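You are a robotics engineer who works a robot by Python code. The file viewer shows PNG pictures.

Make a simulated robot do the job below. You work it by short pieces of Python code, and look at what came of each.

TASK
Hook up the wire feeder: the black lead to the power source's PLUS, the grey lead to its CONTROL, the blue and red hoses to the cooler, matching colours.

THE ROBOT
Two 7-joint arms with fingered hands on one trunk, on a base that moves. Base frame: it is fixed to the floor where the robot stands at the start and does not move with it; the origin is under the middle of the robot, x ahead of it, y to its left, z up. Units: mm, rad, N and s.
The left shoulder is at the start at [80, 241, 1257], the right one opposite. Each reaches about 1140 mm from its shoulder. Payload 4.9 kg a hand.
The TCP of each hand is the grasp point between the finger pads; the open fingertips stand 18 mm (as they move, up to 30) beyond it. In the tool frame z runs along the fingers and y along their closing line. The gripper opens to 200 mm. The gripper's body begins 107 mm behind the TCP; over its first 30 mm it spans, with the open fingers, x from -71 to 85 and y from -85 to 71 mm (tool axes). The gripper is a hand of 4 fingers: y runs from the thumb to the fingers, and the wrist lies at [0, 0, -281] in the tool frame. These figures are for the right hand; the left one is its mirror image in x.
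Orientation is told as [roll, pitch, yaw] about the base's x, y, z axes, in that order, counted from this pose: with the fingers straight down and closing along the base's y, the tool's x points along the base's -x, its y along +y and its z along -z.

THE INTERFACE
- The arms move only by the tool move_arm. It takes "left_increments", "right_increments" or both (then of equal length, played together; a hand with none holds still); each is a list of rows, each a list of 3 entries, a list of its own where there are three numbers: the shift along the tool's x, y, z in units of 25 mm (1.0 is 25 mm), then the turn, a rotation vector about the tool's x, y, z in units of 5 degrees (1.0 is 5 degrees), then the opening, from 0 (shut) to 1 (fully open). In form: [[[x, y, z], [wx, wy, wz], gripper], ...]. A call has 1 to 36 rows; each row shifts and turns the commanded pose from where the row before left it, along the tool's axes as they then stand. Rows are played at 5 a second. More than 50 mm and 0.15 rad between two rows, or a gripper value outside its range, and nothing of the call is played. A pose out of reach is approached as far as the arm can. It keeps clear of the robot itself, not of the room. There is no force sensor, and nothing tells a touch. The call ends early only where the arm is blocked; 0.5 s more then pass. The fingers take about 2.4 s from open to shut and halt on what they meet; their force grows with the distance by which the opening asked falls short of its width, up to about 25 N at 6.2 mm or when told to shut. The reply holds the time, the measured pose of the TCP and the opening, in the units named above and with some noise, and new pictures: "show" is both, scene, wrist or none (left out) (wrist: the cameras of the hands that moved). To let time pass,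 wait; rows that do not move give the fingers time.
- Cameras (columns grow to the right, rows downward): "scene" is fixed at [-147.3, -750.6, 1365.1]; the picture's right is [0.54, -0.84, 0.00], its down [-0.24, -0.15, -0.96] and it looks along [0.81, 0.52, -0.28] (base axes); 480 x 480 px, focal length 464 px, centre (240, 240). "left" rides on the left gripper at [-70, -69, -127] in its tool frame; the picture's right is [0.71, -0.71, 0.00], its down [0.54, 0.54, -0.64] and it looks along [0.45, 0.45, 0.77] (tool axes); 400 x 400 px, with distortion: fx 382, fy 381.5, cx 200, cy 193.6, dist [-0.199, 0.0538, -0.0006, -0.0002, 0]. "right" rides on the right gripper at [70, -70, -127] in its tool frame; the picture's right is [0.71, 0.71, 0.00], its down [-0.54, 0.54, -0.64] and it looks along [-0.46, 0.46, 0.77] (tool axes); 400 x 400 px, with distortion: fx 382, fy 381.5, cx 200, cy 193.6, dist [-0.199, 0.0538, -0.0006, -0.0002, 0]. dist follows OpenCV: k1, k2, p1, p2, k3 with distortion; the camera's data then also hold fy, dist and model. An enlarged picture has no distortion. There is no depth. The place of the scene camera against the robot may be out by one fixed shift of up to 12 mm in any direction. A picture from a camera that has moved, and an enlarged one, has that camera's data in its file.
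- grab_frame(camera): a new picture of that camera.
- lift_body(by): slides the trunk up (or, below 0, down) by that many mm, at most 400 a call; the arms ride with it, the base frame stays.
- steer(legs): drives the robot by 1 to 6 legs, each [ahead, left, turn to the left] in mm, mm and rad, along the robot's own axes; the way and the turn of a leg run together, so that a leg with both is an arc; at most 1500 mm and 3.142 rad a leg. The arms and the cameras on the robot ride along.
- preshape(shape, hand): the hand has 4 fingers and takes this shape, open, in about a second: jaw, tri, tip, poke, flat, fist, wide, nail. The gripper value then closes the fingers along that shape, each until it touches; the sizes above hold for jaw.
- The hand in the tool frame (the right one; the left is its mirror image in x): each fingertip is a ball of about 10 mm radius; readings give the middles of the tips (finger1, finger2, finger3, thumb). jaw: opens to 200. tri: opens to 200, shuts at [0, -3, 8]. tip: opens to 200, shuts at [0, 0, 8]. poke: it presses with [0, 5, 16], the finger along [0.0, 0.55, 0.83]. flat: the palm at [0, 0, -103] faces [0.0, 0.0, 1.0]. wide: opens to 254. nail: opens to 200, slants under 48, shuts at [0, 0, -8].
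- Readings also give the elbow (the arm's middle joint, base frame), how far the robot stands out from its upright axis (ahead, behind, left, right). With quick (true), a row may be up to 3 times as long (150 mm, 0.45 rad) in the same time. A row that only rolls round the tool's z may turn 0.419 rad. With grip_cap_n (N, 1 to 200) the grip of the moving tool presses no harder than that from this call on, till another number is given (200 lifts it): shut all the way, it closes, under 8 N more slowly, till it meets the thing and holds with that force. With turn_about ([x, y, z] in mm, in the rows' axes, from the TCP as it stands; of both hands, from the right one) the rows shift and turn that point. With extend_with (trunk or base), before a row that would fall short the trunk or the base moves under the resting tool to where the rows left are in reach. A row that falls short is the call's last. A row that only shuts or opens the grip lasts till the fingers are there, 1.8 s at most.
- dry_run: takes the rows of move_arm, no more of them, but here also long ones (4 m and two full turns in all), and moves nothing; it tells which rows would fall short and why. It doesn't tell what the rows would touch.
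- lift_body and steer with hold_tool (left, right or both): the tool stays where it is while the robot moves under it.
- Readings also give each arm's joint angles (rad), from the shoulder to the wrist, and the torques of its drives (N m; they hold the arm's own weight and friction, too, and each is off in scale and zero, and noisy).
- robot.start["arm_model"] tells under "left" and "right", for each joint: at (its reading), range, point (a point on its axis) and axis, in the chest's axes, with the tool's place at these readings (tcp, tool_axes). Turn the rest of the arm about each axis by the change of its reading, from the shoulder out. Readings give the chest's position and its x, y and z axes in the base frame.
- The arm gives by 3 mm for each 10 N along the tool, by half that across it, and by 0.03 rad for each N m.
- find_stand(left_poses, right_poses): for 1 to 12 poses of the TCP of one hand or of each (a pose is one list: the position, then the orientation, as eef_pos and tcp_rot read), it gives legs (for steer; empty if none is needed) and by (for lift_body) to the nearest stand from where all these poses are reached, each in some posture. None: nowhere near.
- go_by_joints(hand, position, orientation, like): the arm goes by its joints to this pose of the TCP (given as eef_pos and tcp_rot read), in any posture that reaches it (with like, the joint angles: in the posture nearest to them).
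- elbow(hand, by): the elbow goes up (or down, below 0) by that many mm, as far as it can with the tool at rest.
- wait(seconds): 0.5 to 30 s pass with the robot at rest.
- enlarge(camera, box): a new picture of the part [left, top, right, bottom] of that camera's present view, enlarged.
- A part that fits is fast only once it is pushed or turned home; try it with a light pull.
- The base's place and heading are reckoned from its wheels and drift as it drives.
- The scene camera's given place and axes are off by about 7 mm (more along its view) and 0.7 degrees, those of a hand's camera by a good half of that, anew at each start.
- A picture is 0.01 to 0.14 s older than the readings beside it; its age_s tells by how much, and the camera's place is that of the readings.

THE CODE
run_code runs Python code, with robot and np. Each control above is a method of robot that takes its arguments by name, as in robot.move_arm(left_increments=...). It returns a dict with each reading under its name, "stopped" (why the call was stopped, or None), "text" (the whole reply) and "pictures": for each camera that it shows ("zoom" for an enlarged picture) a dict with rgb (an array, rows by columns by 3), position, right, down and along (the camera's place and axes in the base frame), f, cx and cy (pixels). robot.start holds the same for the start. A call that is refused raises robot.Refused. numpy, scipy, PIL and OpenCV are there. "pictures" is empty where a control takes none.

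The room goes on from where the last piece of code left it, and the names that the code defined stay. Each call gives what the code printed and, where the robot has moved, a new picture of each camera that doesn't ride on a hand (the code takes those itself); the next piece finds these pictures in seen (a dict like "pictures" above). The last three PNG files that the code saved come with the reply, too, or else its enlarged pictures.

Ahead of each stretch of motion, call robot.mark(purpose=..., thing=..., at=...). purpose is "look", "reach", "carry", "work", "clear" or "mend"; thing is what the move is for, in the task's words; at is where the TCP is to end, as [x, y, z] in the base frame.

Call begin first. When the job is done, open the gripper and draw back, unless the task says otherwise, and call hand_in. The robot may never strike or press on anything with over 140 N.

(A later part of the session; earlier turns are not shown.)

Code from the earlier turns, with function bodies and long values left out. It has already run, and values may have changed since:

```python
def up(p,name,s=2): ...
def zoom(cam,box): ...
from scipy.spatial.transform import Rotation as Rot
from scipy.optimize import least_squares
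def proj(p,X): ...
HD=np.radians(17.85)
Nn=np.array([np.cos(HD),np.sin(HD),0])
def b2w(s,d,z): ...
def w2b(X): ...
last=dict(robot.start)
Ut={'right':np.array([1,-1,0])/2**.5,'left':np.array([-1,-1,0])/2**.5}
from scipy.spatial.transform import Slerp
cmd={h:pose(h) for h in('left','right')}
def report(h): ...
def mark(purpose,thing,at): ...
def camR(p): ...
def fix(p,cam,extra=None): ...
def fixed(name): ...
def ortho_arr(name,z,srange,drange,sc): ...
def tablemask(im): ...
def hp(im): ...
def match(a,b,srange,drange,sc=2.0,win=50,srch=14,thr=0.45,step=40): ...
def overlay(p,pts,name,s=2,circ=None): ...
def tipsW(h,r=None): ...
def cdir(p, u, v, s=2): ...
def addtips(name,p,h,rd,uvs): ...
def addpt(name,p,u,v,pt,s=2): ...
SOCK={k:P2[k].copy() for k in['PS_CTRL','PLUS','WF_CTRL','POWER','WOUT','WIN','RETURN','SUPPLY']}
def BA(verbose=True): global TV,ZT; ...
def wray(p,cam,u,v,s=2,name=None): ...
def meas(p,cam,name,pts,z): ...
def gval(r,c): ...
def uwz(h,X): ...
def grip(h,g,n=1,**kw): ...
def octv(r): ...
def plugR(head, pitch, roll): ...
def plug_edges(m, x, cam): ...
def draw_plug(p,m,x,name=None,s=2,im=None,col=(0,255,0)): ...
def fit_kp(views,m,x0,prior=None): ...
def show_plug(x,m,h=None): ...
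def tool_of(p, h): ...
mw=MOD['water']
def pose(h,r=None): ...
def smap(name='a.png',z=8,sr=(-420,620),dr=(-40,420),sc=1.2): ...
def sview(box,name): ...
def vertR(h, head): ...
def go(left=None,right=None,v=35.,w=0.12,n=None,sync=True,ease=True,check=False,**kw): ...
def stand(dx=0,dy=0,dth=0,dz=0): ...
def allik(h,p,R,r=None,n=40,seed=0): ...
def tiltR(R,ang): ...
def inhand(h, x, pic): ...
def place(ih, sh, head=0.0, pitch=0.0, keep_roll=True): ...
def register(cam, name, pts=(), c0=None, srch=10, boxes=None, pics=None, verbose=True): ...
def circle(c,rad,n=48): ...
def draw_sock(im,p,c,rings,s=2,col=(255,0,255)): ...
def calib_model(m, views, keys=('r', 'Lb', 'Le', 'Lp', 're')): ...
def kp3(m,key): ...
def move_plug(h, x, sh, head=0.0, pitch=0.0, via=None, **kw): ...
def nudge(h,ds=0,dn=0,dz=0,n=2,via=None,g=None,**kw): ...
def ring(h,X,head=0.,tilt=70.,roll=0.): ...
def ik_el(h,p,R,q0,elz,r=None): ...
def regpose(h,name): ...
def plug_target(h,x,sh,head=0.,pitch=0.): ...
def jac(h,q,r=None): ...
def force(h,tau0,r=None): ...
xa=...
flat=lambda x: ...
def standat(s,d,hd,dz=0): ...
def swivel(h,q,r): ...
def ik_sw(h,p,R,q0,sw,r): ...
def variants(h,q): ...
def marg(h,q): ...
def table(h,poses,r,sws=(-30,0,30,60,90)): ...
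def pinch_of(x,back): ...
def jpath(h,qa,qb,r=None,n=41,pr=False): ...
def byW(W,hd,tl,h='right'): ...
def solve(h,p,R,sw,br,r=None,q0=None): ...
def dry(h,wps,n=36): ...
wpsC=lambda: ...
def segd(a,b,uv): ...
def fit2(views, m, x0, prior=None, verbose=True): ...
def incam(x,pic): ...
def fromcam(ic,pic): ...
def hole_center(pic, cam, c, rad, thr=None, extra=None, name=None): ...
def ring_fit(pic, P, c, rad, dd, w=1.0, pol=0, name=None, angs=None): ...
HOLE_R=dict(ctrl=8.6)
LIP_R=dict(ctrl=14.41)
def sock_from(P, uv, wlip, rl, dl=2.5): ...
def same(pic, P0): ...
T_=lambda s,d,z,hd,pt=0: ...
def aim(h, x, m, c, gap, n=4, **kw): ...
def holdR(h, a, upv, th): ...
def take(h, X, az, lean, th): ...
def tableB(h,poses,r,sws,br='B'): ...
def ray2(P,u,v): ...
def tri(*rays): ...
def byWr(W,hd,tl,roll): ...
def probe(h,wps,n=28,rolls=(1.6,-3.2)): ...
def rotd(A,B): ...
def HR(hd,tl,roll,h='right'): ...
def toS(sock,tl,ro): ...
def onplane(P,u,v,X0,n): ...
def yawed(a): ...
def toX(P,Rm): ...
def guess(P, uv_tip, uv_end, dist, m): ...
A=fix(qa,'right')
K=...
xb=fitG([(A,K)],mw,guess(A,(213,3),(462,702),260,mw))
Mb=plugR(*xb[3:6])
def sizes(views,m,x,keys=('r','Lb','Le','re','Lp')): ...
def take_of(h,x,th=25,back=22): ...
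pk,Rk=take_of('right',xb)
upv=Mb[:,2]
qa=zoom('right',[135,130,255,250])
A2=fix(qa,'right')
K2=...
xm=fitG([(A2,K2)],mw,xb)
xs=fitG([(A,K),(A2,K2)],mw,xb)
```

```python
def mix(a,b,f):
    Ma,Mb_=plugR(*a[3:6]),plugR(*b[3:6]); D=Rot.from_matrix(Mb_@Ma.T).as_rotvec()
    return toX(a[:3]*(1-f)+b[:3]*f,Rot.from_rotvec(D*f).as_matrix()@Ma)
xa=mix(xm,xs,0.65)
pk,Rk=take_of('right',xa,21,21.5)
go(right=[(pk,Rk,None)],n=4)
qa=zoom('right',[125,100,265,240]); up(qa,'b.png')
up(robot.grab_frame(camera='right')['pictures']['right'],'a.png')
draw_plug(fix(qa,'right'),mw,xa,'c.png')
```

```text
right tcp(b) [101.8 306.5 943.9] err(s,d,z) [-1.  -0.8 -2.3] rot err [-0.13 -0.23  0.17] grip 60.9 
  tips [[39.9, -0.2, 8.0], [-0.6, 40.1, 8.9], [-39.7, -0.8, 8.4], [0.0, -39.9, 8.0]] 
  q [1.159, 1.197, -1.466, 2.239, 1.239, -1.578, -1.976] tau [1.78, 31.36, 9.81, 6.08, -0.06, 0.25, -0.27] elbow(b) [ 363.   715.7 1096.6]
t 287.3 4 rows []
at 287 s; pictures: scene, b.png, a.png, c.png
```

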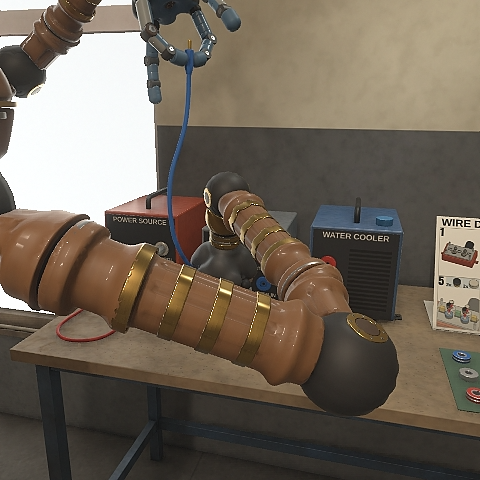

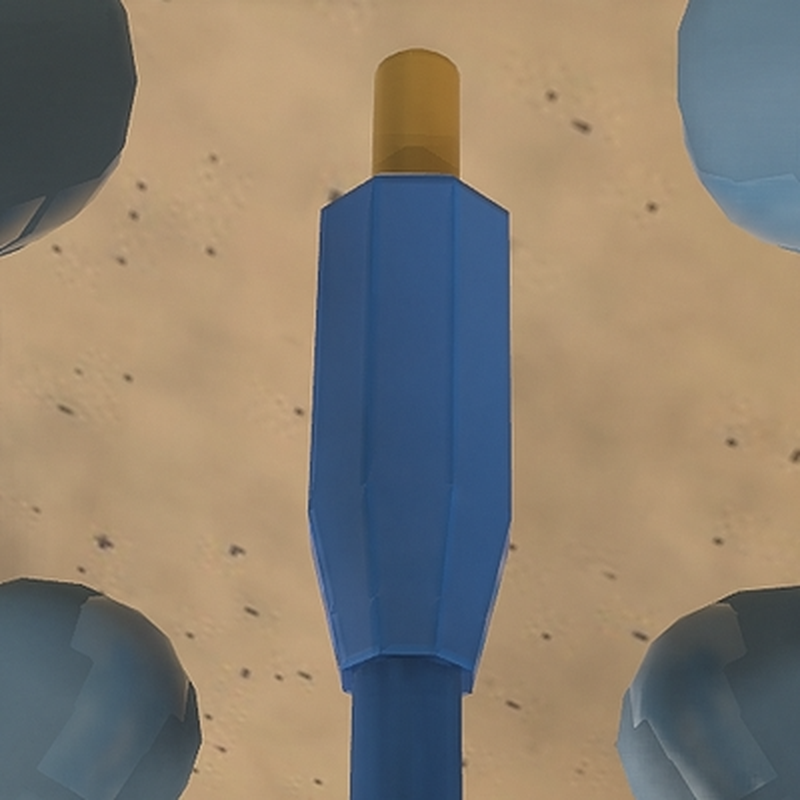

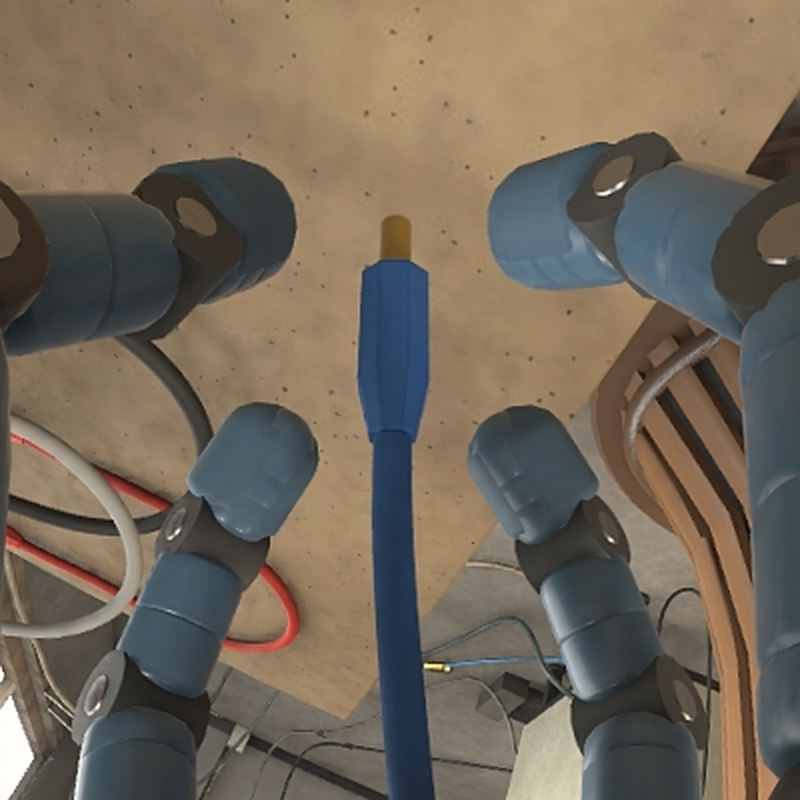

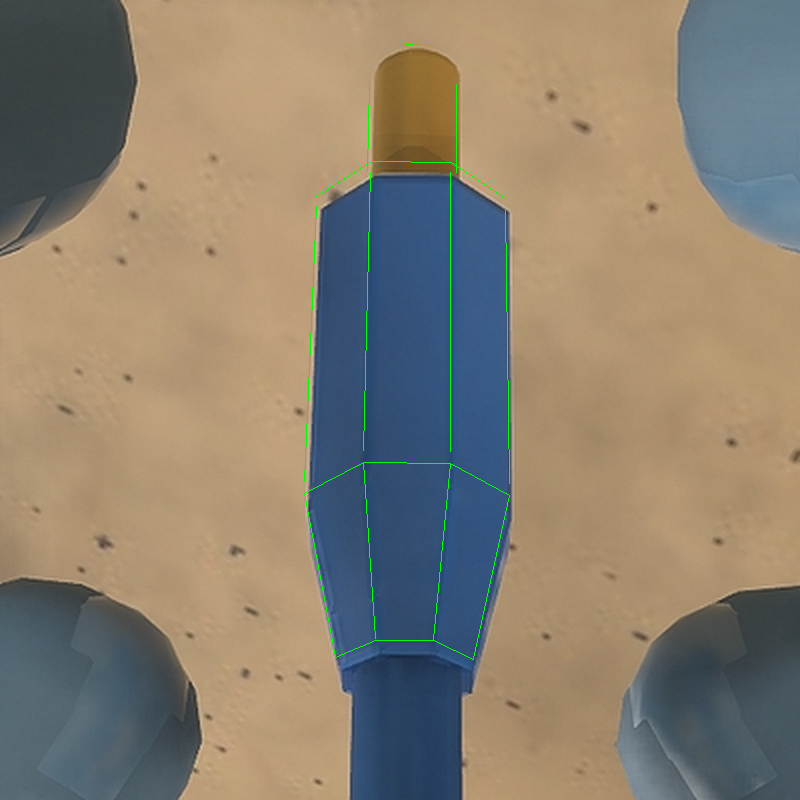

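```python
A3=fix(qa,'right')
K3=dict(s7=(373,176),s0=(456,177),s6=(321,210),s1=(510,213),b7=(366,483),b0=(453,484),b6=(308,512),b1=(512,516),e7=(381,653),e0=(437,653),e6=(339,672),e1=(475,673),pL=(373,110),pR=(460,110),t=(418,48))
def resid(views,m,x):
    M=plugR(*x[3:6]); out=[]
    for p,kps in views:
        P2=lambda v: proj(p,x[:3]+M@v)*2
        for k,uv in kps.items():
            if k[0]=='p':
                c=M.T@(np.array(p['position'])-x[:3]); a0=np.arctan2(c[2],c[1]); al=np.arccos(m['rp']/np.linalg.norm(c[1:]))
                out.append(min([segd(P2(np.r_[0,q]),P2(np.r_[m['Lp'],q]),uv) for q in [m['rp']*np.array([np.cos(a0+sg*al),np.sin(a0+sg*al)]) for sg in(1,-1)]],key=abs))
            elif k[0]=='E': _,a,b=k.split(':')[:3]; out.append(segd(P2(kp3(m,a)),P2(kp3(m,b)),uv))
            else: out+=list(P2(kp3(m,k))-uv)
    return np.array(out)
keys=('Lb','Le','re','Lp','rp'); VV=[(A,K),(A2,K2),(A3,K3)]; M00=plugR(*xa[3:6])
def f(z):
    mm=dict(mw); mm.update(zip(keys,z[:5])); out=[]
    for i,v in enumerate(VV):
        x=toX(z[8+3*i:11+3*i],M00@Rot.from_rotvec(z[5:8]).as_matrix()); out+=list(resid([v],mm,x)/2)
    return np.array(out)
s=least_squares(f,np.r_[[mw[k] for k in keys],0,0,0,xa[:3],xa[:3],xa[:3]],loss='soft_l1')
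print(dict(zip(keys,np.round(s.x[:5],2))),'rms',np.sqrt(np.mean(s.fun**2))*2,[w2b(s.x[8+3*i:11+3*i]) for i in range(3)])
mw2=dict(mw); mw2.update(zip(keys,map(float,s.x[:5]))); mw2['Lc']=mw2['Le']; mw2['rc']=mw2['re']
x3=fitG([(A3,K3)],mw2,xa); show_plug(x3,mw2,'right')
M=plugR(*x3[3:6]); p,R=pose('right'); print('ring centre in plug axes',M.T@(p+R[:,2]*8-x3[:3]))
```

```text
{'Lb': np.float64(27.42), 'Le': np.float64(11.84), 're': np.float64(4.72), 'Lp': np.float64(16.83), 'rp': np.float64(3.56)} rms 1.452820103651939 [array([107.1, 296.8, 920.5]), array([106.9, 297.5, 919.3]), array([106.2, 297.9, 919.9])]
rms 1.2 sd [0.1 0.5 0.6] [0.6 0.5 0.1] res [2, -1, -1, -1, -1, 0, 0, -1, 0, 1, 1, 1, -1, 2, 1, 1, -2, 0, -1, 1, 1, -2, 0, -1, 0, 0, 0, 3]
shoulder(b) [106.5 297.9 920.4] tip(b) [110.3 291.7 905.2] head/pitch/roll [-31.5 -64.3  44.1]
  angle to tool z 21.0 tips in plug axes (nose,right,up): [array([-7.4, 27.2, 25.3]), array([-26.9,  27.4, -28.4]), array([-27.3, -29.2, -27.3]), array([ -7.8, -29.1,  24.9])]
ring centre in plug axes [-18.   -0.6  -1.5]
at 287 s; pictures: none, as the robot has not moved
```

```python
mw=mw2
p,R=cmd['right']
go(right=[(p-M[:,0]*4.3+M[:,2]*1.5+M[:,1]*0.5,R,0.2)],n=2,sync=False,ease=False,grip_cap_n=10)
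qa=zoom('right',[125,100,265,240]); up(qa,'a.png')
grip('right',0.0,1,grip_cap_n=10)
qa=zoom('right',[125,90,265,230]); up(qa,'b.png')
up(robot.grab_frame(camera='right')['pictures']['right'],'c.png')
```

```text
right tcp(b) [102.8 308.3 949.7] err(s,d,z) [-0.6 -0.8 -0.7] rot err [-0.12 -0.24  0.13] grip 45.2 
  tips [[27.5, 0.5, 6.1], [0.0, 28.1, 6.7], [-28.3, 0.1, 7.3], [-0.1, -30.9, 7.3]] 
  q [1.162, 1.203, -1.456, 2.244, 1.25, -1.583, -1.974] tau [0.85, 32.25, 9.95, 5.19, 0.09, 0.32, -0.34] elbow(b) [ 361.8  717.1 1100.7]
t 288.2 2 rows []
right tcp(b) [102.8 307.8 950.2] err(s,d,z) [-0.5 -1.3 -0.2] rot err [-0.1  -0.23  0.16] grip 10.1 
  tips [[16.0, 0.8, 7.7], [0.4, 16.5, 8.3], [-13.3, 0.5, 8.5], [0.2, -14.2, 8.1]] 
  q [1.161, 1.203, -1.456, 2.244, 1.25, -1.585, -1.972] tau [1.34, 32.2, 10.29, 5.51, 0.02, 0.32, -0.35] elbow(b) [ 362.   715.9 1100.2]
t 290.1 None []
at 290 s; pictures: scene, a.png, b.png, c.png
```

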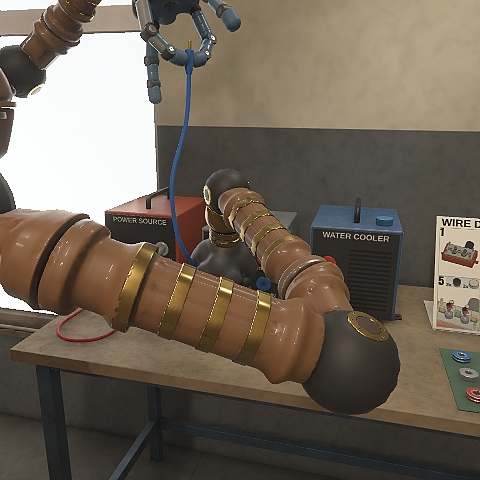

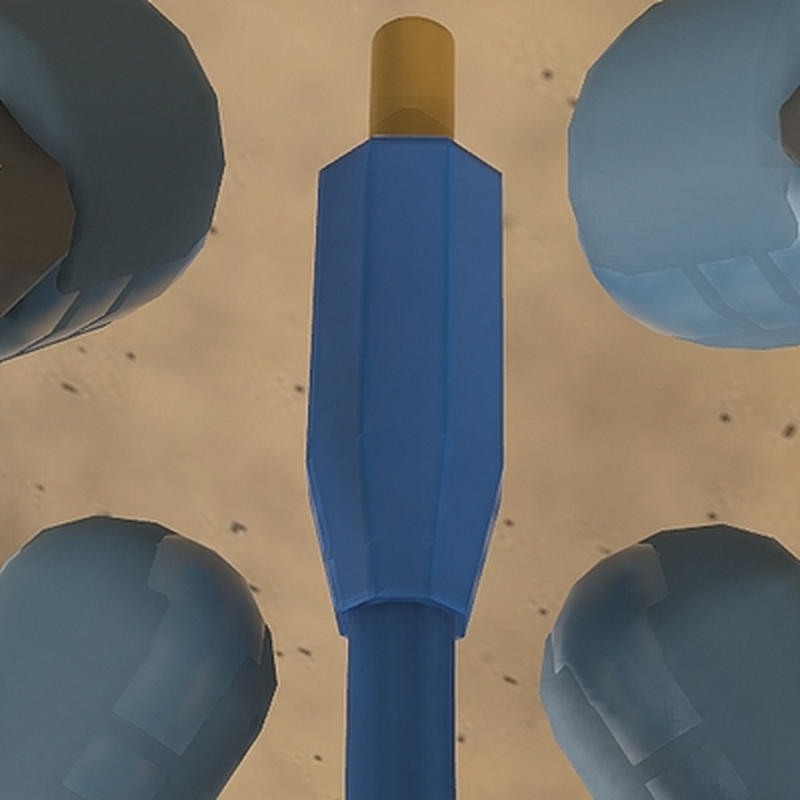

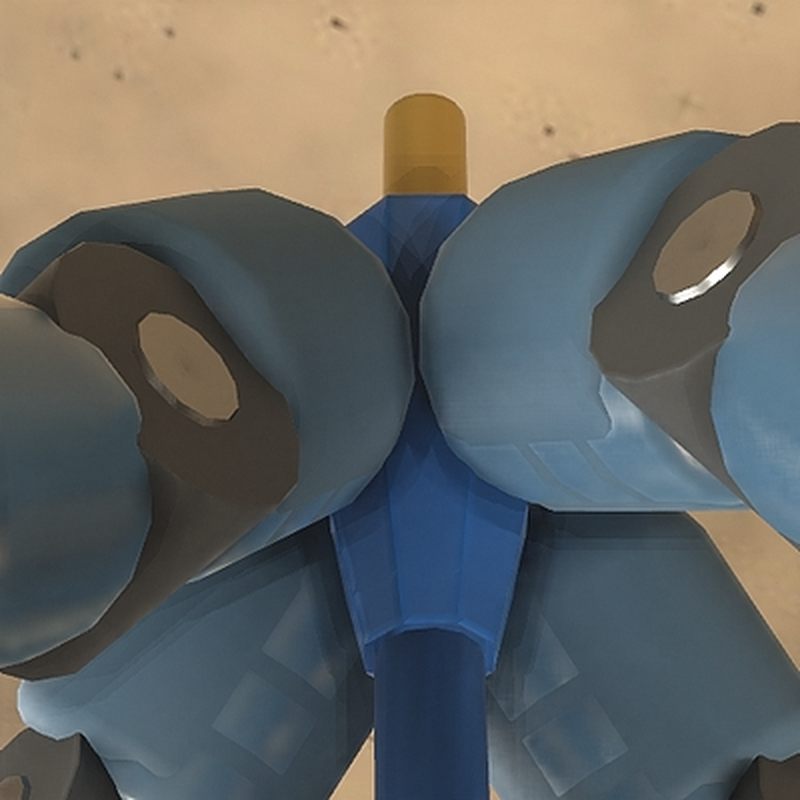

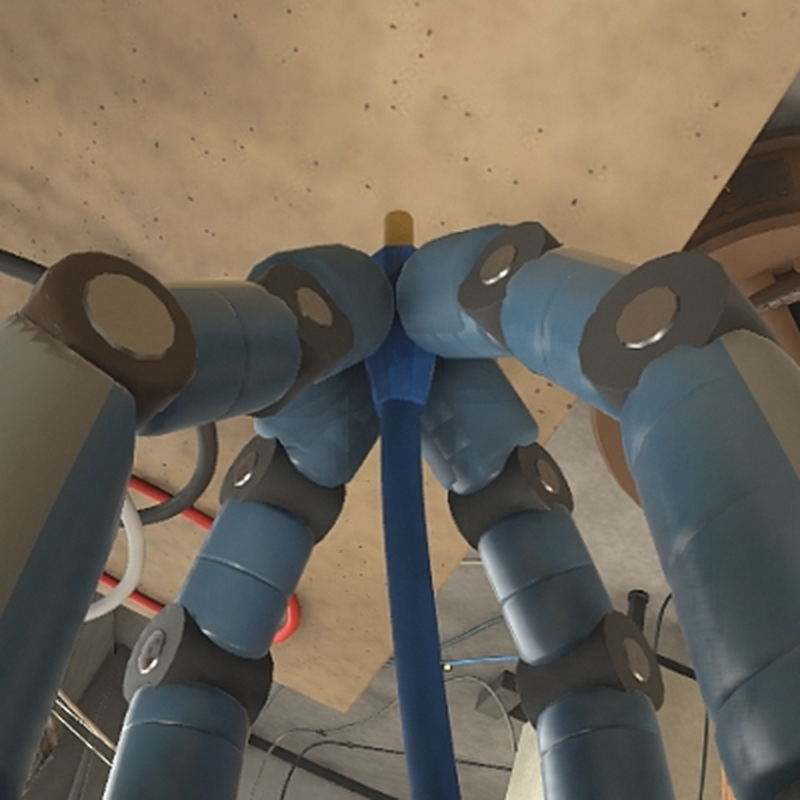

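```python
q1=zoom('right',[165,95,235,165]); up(q1,'a.png')
q2=zoom('right',[165,160,235,230]); up(q2,'b.png')
up(robot.grab_frame(camera='left')['pictures']['left'],'c.png')
```

```text
at 290 s; pictures: a.png, b.png, c.png
```

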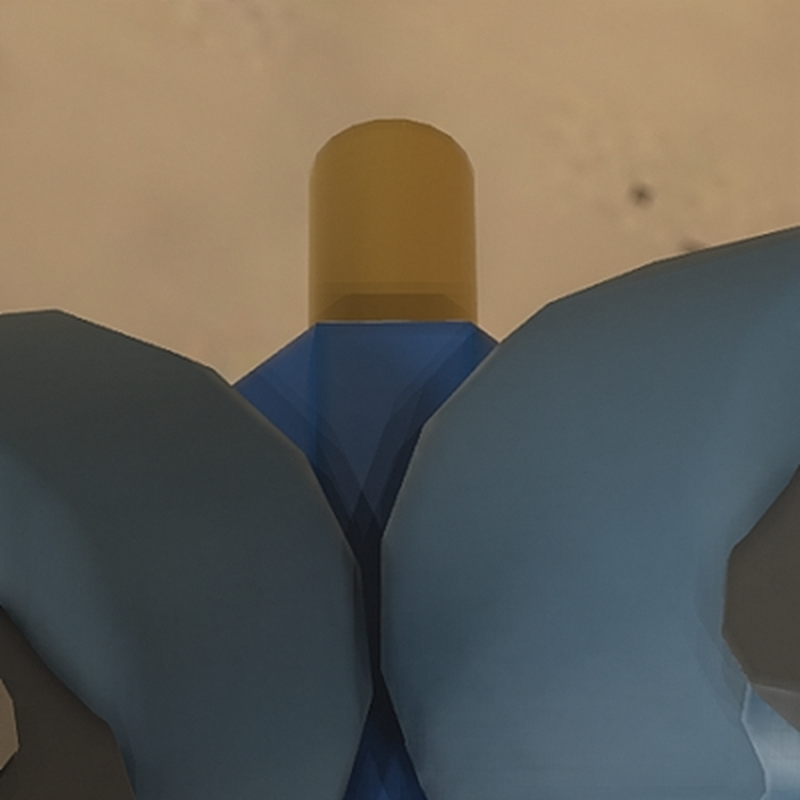

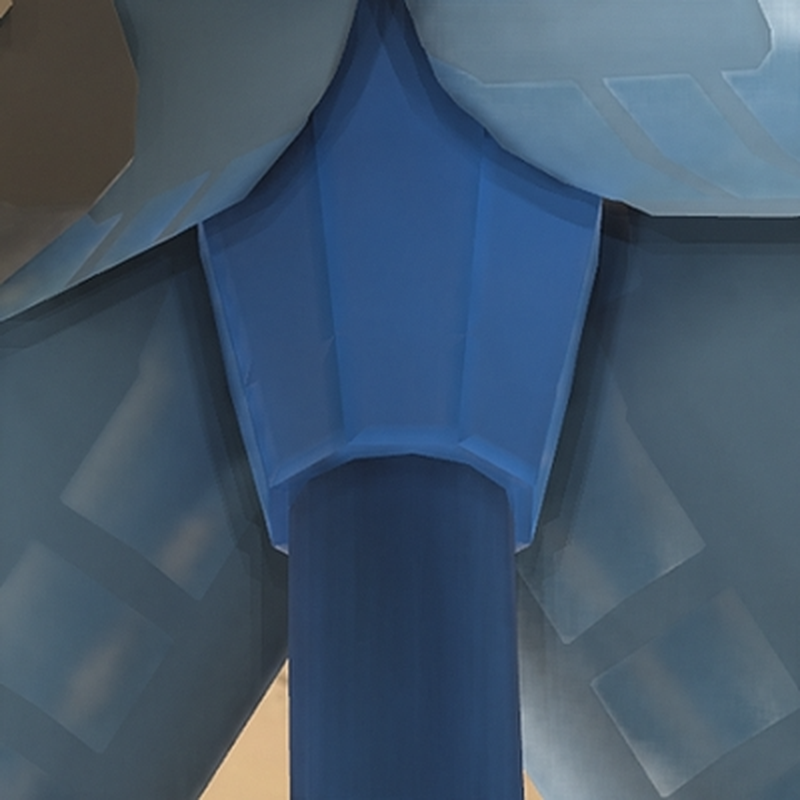

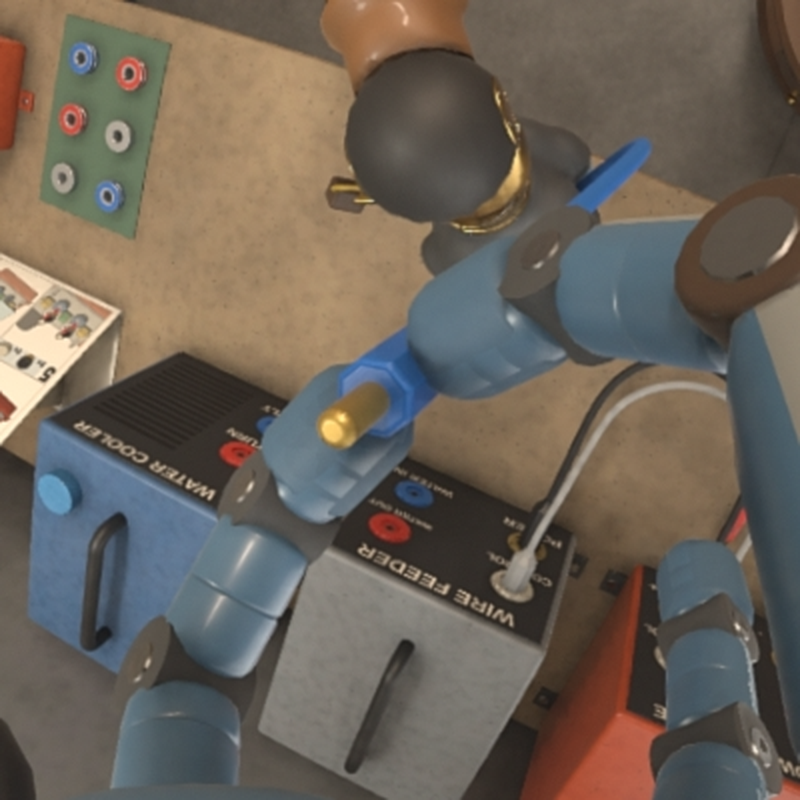

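```python
A1=fix(q1,'right'); A2=same(q2,A1)
K1=dict(t=(392,119),pL=(309,240),pR=(475,240),s7=(317,322),s0=(472,322))
K2=dict(e7=(352,441),e0=(460,439),e6=(271,489),e1=(533,484),e5=(273,546),e2=(532,544))
xh=fitG([(A1,K1),(A2,K2)],mw,x3); show_plug(xh,mw,'right')
M=plugR(*xh[3:6]); p,R=pose('right'); print('ring centre in plug axes',M.T@(p+R[:,2]*8-xh[:3]),'tool z in plug axes',M.T@R[:,2],'u',M.T@(R@Ut['right']))
draw_plug(A1,mw,xh,'a.png'); draw_plug(A2,mw,xh,'b.png')
```

```text
rms 1.79 sd [0.1 0.3 0.4] [0.4 0.3 0.1] res [-1, 1, 0, 0, 1, 0, -1, 0, -4, 2, 0, 3, -1, -3, 4, 1, 0, -2, 2, -1]
shoulder(b) [105.2 298.3 918.4] tip(b) [107.6 292.1 903. ] head/pitch/roll [-21.1 -66.7  53.3]
  angle to tool z 16.2 tips in plug axes (nose,right,up): [array([-22.7,   9.5,  11.8]), array([-28.3,   9.5,  -9.7]), array([-27.4, -11.5,  -8.1]), array([-22.2, -12.2,  11.1])]
ring centre in plug axes [-25.4  -2.1   1. ] tool z in plug axes [ 1.   0.  -0.3] u [0.3 0.  1. ]
at 290 s; pictures: a.png, b.png
```

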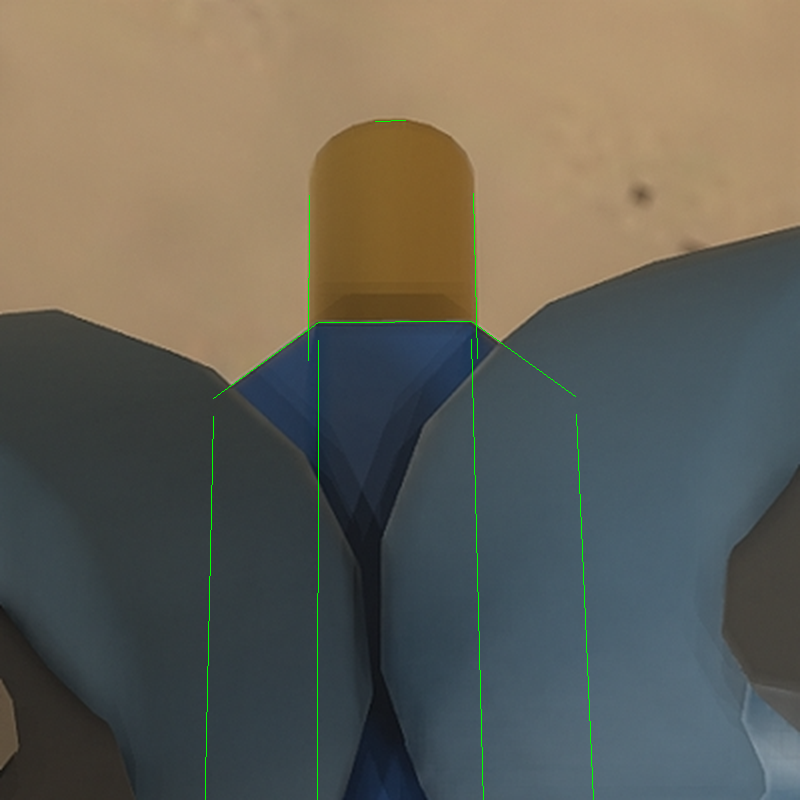

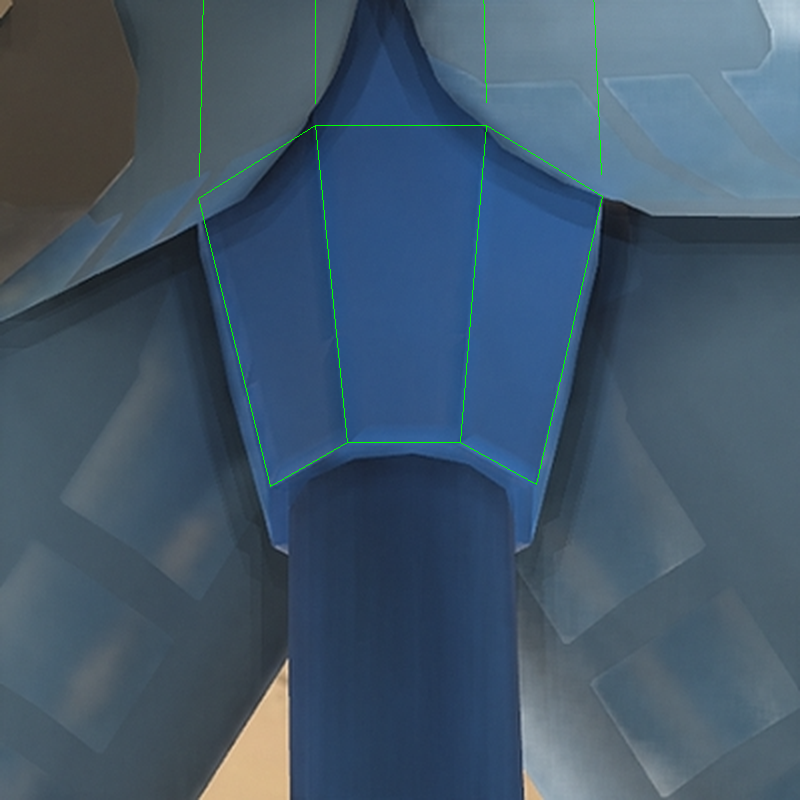

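```python
def plug_to(h,x,sh,roll=0.):
    # tool pose that puts the held plug level, nose along Nn, shoulder at sh, its camera side rolled by roll from the top
    p,R=pose(h); D=plugR(HD,0,np.radians(roll))@plugR(*x[3:6]).T; return np.array(sh)+D@(p-x[:3]),D@R
def spheres(h,p,R,shape):
    S=[((0,0,-135),75),((0,0,-210),45),((0,0,-281),55),(tuple(Ut[h]*105+[0,0,-130]),25)]
    if shape=='nail': S+=[((sx*115,0,5),14) for sx in(1,-1)]+[((sx*105,0,-50),16) for sx in(1,-1)]+[((0,sx*55,-45),18) for sx in(1,-1)]+[((0,0,-5),25)]
    else: S+=[((sx*62,0,-42),16) for sx in(1,-1)]+[((0,sx*62,-42),16) for sx in(1,-1)]+[((0,0,5),30)]
    return [(p+R@np.array(c),r_) for c,r_ in S]
def clearance(seqs,shapes=dict(left='nail',right='jaw'),fore=None):
    out=[]
    for a,b in zip(seqs['left'],seqs['right']):
        SL=spheres('left',a[0],a[1],shapes['left']); SR_=spheres('right',b[0],b[1],shapes['right'])
        W=b[0]-b[1][:,2]*281; E=w2b(last['right_elbow']) if fore is None else np.array(fore); E=b2w(*E)
        SR_+=[(W+(E-W)/np.linalg.norm(E-W)*t,50) for t in(70,140,210,280)]
        out.append(min(np.linalg.norm(c1-c2)-r1-r2 for c1,r1 in SL for c2,r2 in SR_))
    return np.round(out).astype(int).tolist()
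pI,RI=plug_to('right',xh,SOCK['SUPPLY']-Nn*42)
pr,Rr_=pose('right'); sl=Slerp([0,1],Rot.from_matrix([Rr_,RI]))
wr=[(b2w(190,235,965),sl(0.42).as_matrix(),None),(b2w(280,135,925),sl(0.88).as_matrix(),None),(pI,RI,None)]
pL,RL=pose('left')
wl=[(b2w(62,345,1300),RL,None),(b2w(70,295,1130),RL,None),(b2w(80,270,1065),RL,None)]
sq=go(left=wl,right=wr,n=26,check=True)
print(clearance(sq,fore=(360,660,1250)))
tl=Rr_.T@(xh[:3]-M[:,0]*39-pr); dl=Rr_.T@(-M[:,0])
print('chord+',[int(np.linalg.norm(a[0]-(b[0]+b[1]@(tl+dl*90)))+90) for a,b in zip(sq['left'],sq['right'])])
print(np.linalg.norm(pL-(pr+Rr_@(tl+dl*90)))+90)
```

```text
26 rows
every row is in reach
left fingertips at the last pose, as now bent (base frame): [[601.0, -306.0, 1113.0], [638.0, -203.0, 1072.0], [644.0, -106.0, 1006.0], [611.0, -198.0, 1072.0]]
right fingertips at the last pose, as now bent (base frame): [[889.0, -358.0, 906.0], [883.0, -360.0, 884.0], [878.0, -340.0, 886.0], [882.0, -338.0, 905.0]]
[150, 140, 126, 114, 104, 96, 90, 86, 83, 82, 78, 74, 71, 70, 72, 75, 79, 84, 89, 95, 100, 103, 107, 111, 115, 115]
chord+ [484, 473, 458, 443, 430, 418, 406, 396, 387, 378, 370, 364, 360, 357, 356, 356, 357, 359, 361, 364, 366, 368, 372, 378, 382, 385]
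490.4909533618769
at 290 s; pictures: scene
```

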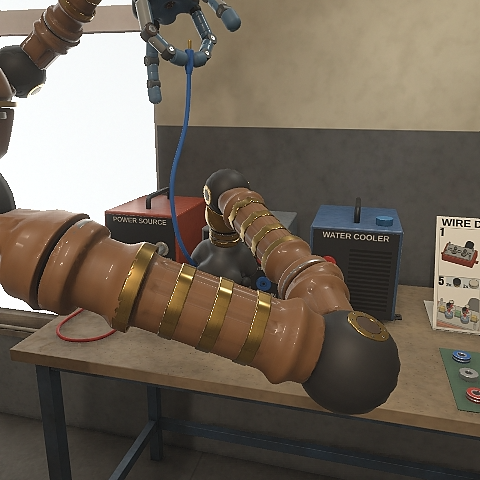

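```python
mark('carry','blue hose',pI)
r=go(left=wl,right=wr,n=26)
up(robot.grab_frame(camera='right')['pictures']['right'],'a.png')
up(robot.grab_frame(camera='left')['pictures']['left'],'b.png')
sview([150,150,400,400],'c.png')
```

```text
left tcp(b) [  79.6  270.8 1063.5] err(s,d,z) [-0.4  0.8 -1.5] rot err [-0.    0.01  0.01] grip 7.8 
  tips [[-115.1, -0.4, 5.9], [-1.5, 13.2, -7.8], [115.1, 0.1, 5.2], [-0.4, -14.4, -8.3]] 
  q [0.243, 1.436, -1.302, 1.644, -1.506, 1.4, -1.977] tau [2.7, 41.23, 23.39, -1.7, 0.65, -0.32, 0.08] elbow(b) [-437.7  210.3 1205.9]
right tcp(b) [297.3  75.3 897.7] err(s,d,z) [-0.6  1.2 -0.9] rot err [ 0.14  0.02 -0.12] grip 10.2 
  tips [[16.0, 0.8, 7.7], [-0.9, 15.9, 8.6], [-13.3, -0.3, 8.1], [0.2, -14.2, 8.1]] 
  q [1.227, 1.185, -1.843, 1.705, -0.103, -0.283, -2.615] tau [1.06, 37.87, 11.96, 8.8, -0.35, 0.22, -0.27] elbow(b) [ 360.6  746.  1081.4]
t 296.5 26 rows []
at 298 s; pictures: scene, a.png, b.png, c.png
```

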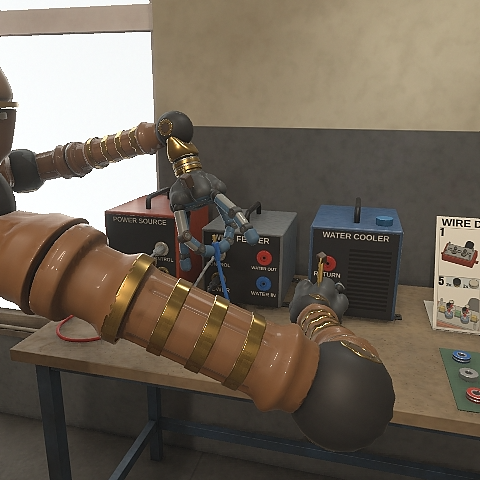

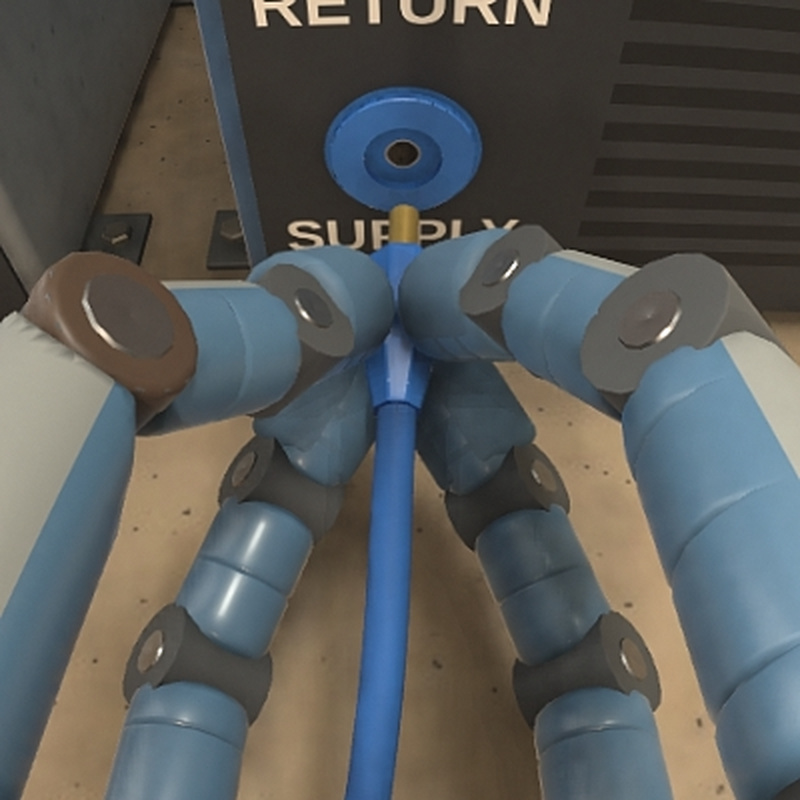

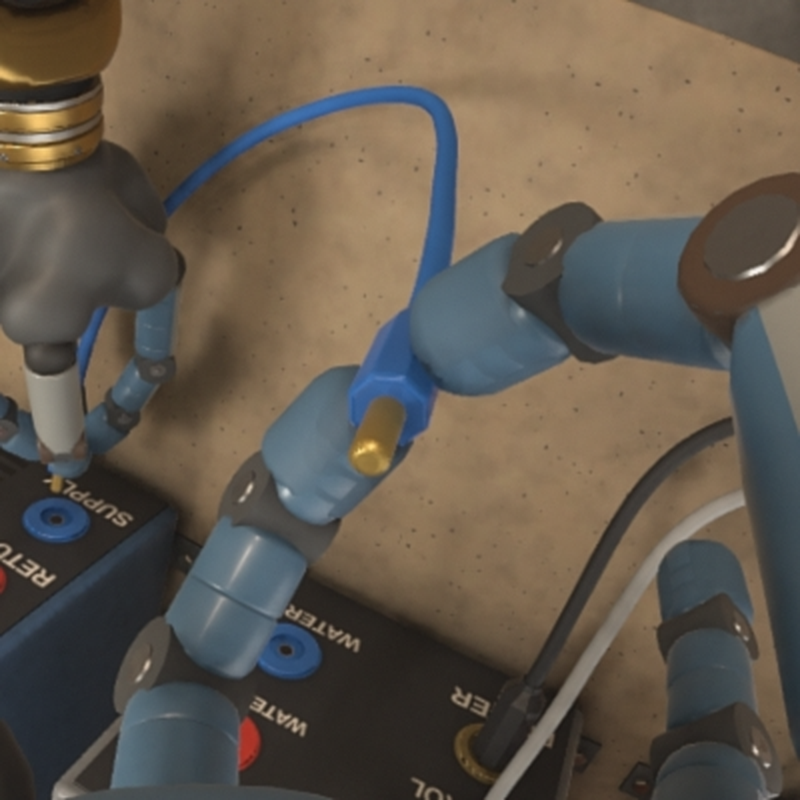

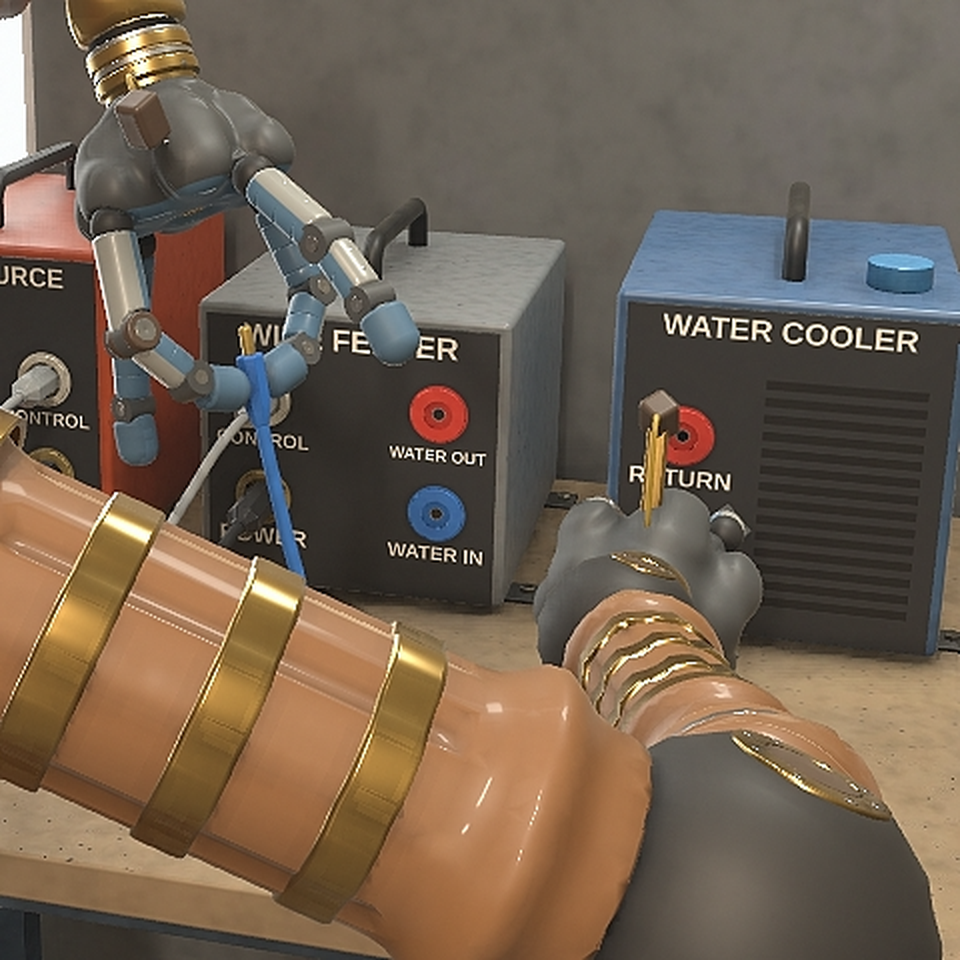

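```python
import inspect
PR=robot.grab_frame(camera='right')['pictures']['right']
Z1=zoom('right',[165,95,235,165]); Z2=zoom('right',[165,160,235,230]); Z3=zoom('right',[160,35,245,120])
up(Z1,'z1.png'); up(Z2,'z2.png'); up(PR,'pr.png'); print(np.asarray(Z1['rgb']).shape)
```

```text
(400, 400, 3)
at 300 s; pictures: z1.png, z2.png, pr.png
```

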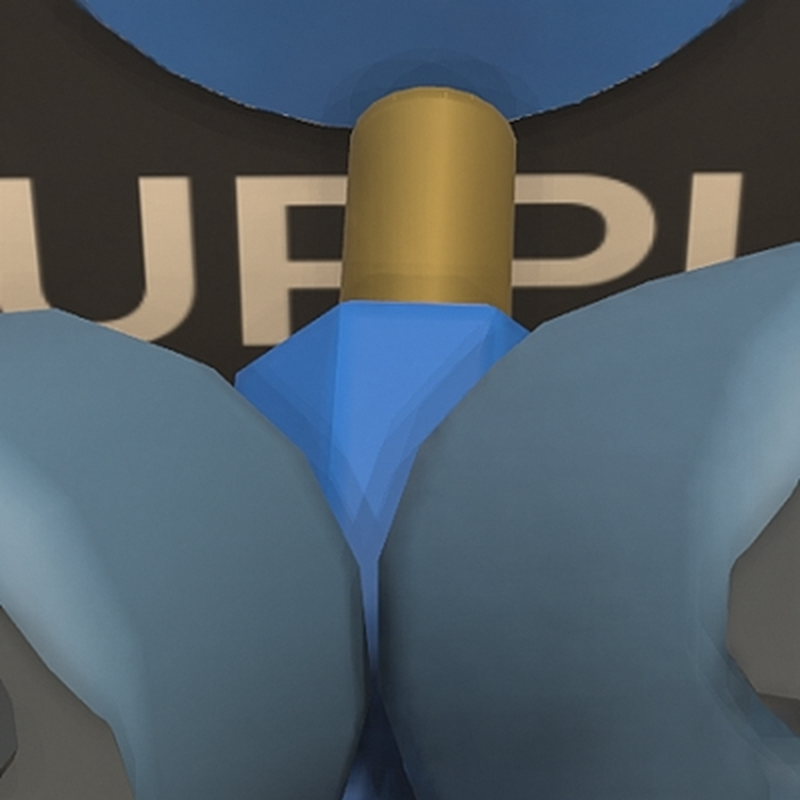

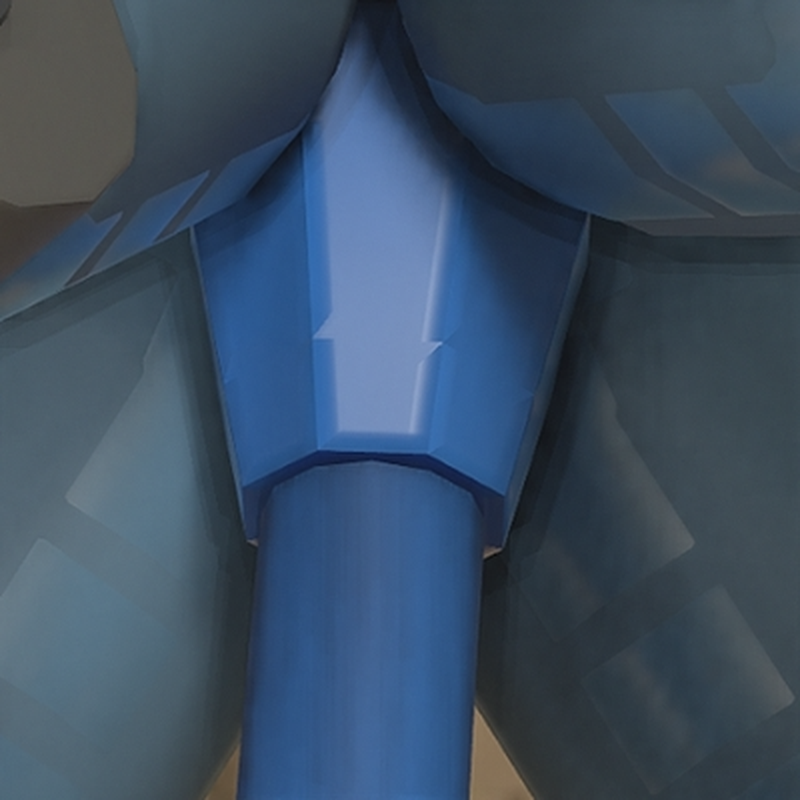

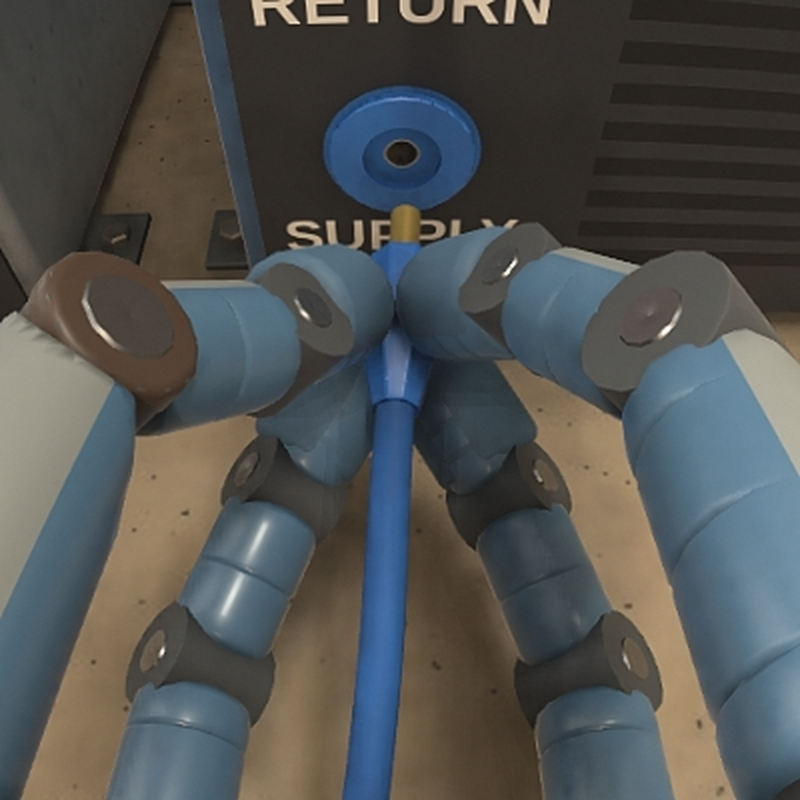

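```python
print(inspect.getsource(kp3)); print(mw)
Z3=same(Z3,PR); Z1=same(Z1,PR); Z2=same(Z2,PR)
uv,rad=hole_center(Z3,'right',SOCK['SUPPLY'],4.4,name='z3.png')
print(uv, SOCK.keys())
print(xh, w2b(xh[:3]))
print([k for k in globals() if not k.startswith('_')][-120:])
```

```text
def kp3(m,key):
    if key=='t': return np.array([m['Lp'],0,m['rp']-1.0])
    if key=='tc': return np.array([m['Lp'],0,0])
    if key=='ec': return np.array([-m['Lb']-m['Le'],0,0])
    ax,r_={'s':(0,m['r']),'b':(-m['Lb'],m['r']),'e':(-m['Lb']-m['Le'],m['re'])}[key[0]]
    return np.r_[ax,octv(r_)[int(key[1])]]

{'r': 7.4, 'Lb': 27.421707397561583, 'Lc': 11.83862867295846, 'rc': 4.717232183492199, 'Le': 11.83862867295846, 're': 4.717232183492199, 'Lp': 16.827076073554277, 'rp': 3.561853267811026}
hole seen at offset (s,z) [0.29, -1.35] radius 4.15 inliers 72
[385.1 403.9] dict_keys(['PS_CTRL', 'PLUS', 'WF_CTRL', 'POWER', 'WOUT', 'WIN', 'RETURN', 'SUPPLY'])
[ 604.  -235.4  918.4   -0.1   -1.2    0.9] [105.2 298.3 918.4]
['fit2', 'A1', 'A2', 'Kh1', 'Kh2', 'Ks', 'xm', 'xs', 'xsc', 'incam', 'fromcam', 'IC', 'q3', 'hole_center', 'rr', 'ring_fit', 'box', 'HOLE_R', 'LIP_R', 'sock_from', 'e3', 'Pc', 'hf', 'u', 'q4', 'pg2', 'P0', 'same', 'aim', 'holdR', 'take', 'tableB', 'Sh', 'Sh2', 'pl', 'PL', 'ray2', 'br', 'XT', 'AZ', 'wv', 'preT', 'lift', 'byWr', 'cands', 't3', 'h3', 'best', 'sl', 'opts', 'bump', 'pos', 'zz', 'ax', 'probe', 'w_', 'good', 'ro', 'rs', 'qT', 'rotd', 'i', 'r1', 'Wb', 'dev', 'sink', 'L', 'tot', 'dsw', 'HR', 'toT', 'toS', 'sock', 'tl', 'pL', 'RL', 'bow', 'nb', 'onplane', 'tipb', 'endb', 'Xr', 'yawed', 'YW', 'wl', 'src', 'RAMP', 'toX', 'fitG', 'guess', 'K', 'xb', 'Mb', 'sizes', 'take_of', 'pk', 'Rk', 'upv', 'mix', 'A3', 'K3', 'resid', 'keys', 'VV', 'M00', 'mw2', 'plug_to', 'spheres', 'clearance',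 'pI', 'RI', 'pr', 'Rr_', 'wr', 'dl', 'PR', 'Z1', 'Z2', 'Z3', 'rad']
at 300 s; pictures: z3.png
```

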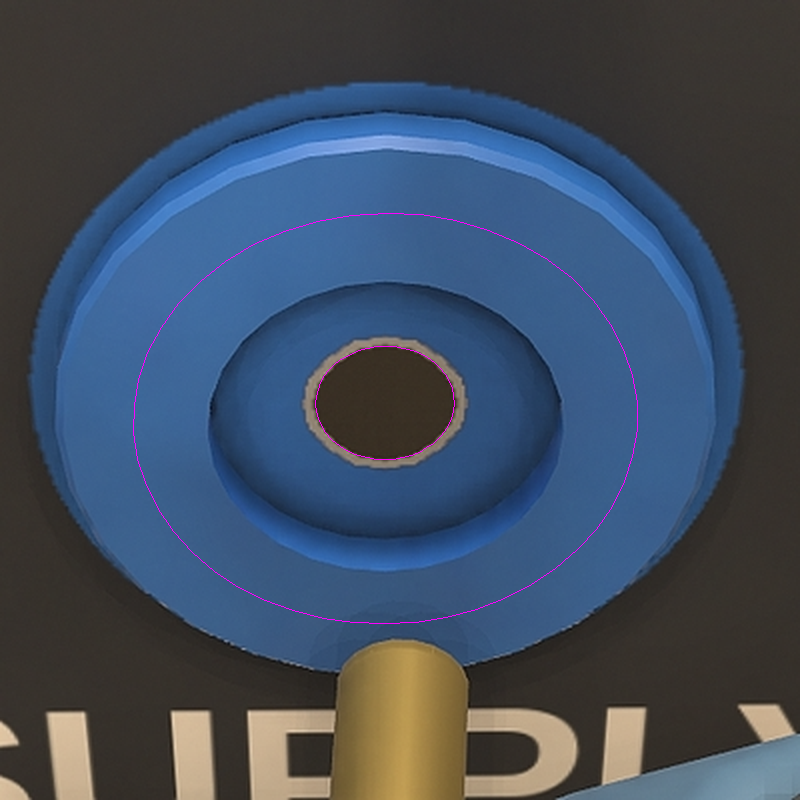

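```python
PLf=robot.grab_frame(camera='left')['pictures']['left']; up(PLf,'pl.png')
ZL=same(zoom('left',[0,205,90,295]),PLf); up(ZL,'zl.png')
print(HOLE_R,LIP_R)
```

```text
{'ctrl': 8.6} {'ctrl': 14.41}
at 300 s; pictures: pl.png, zl.png
```

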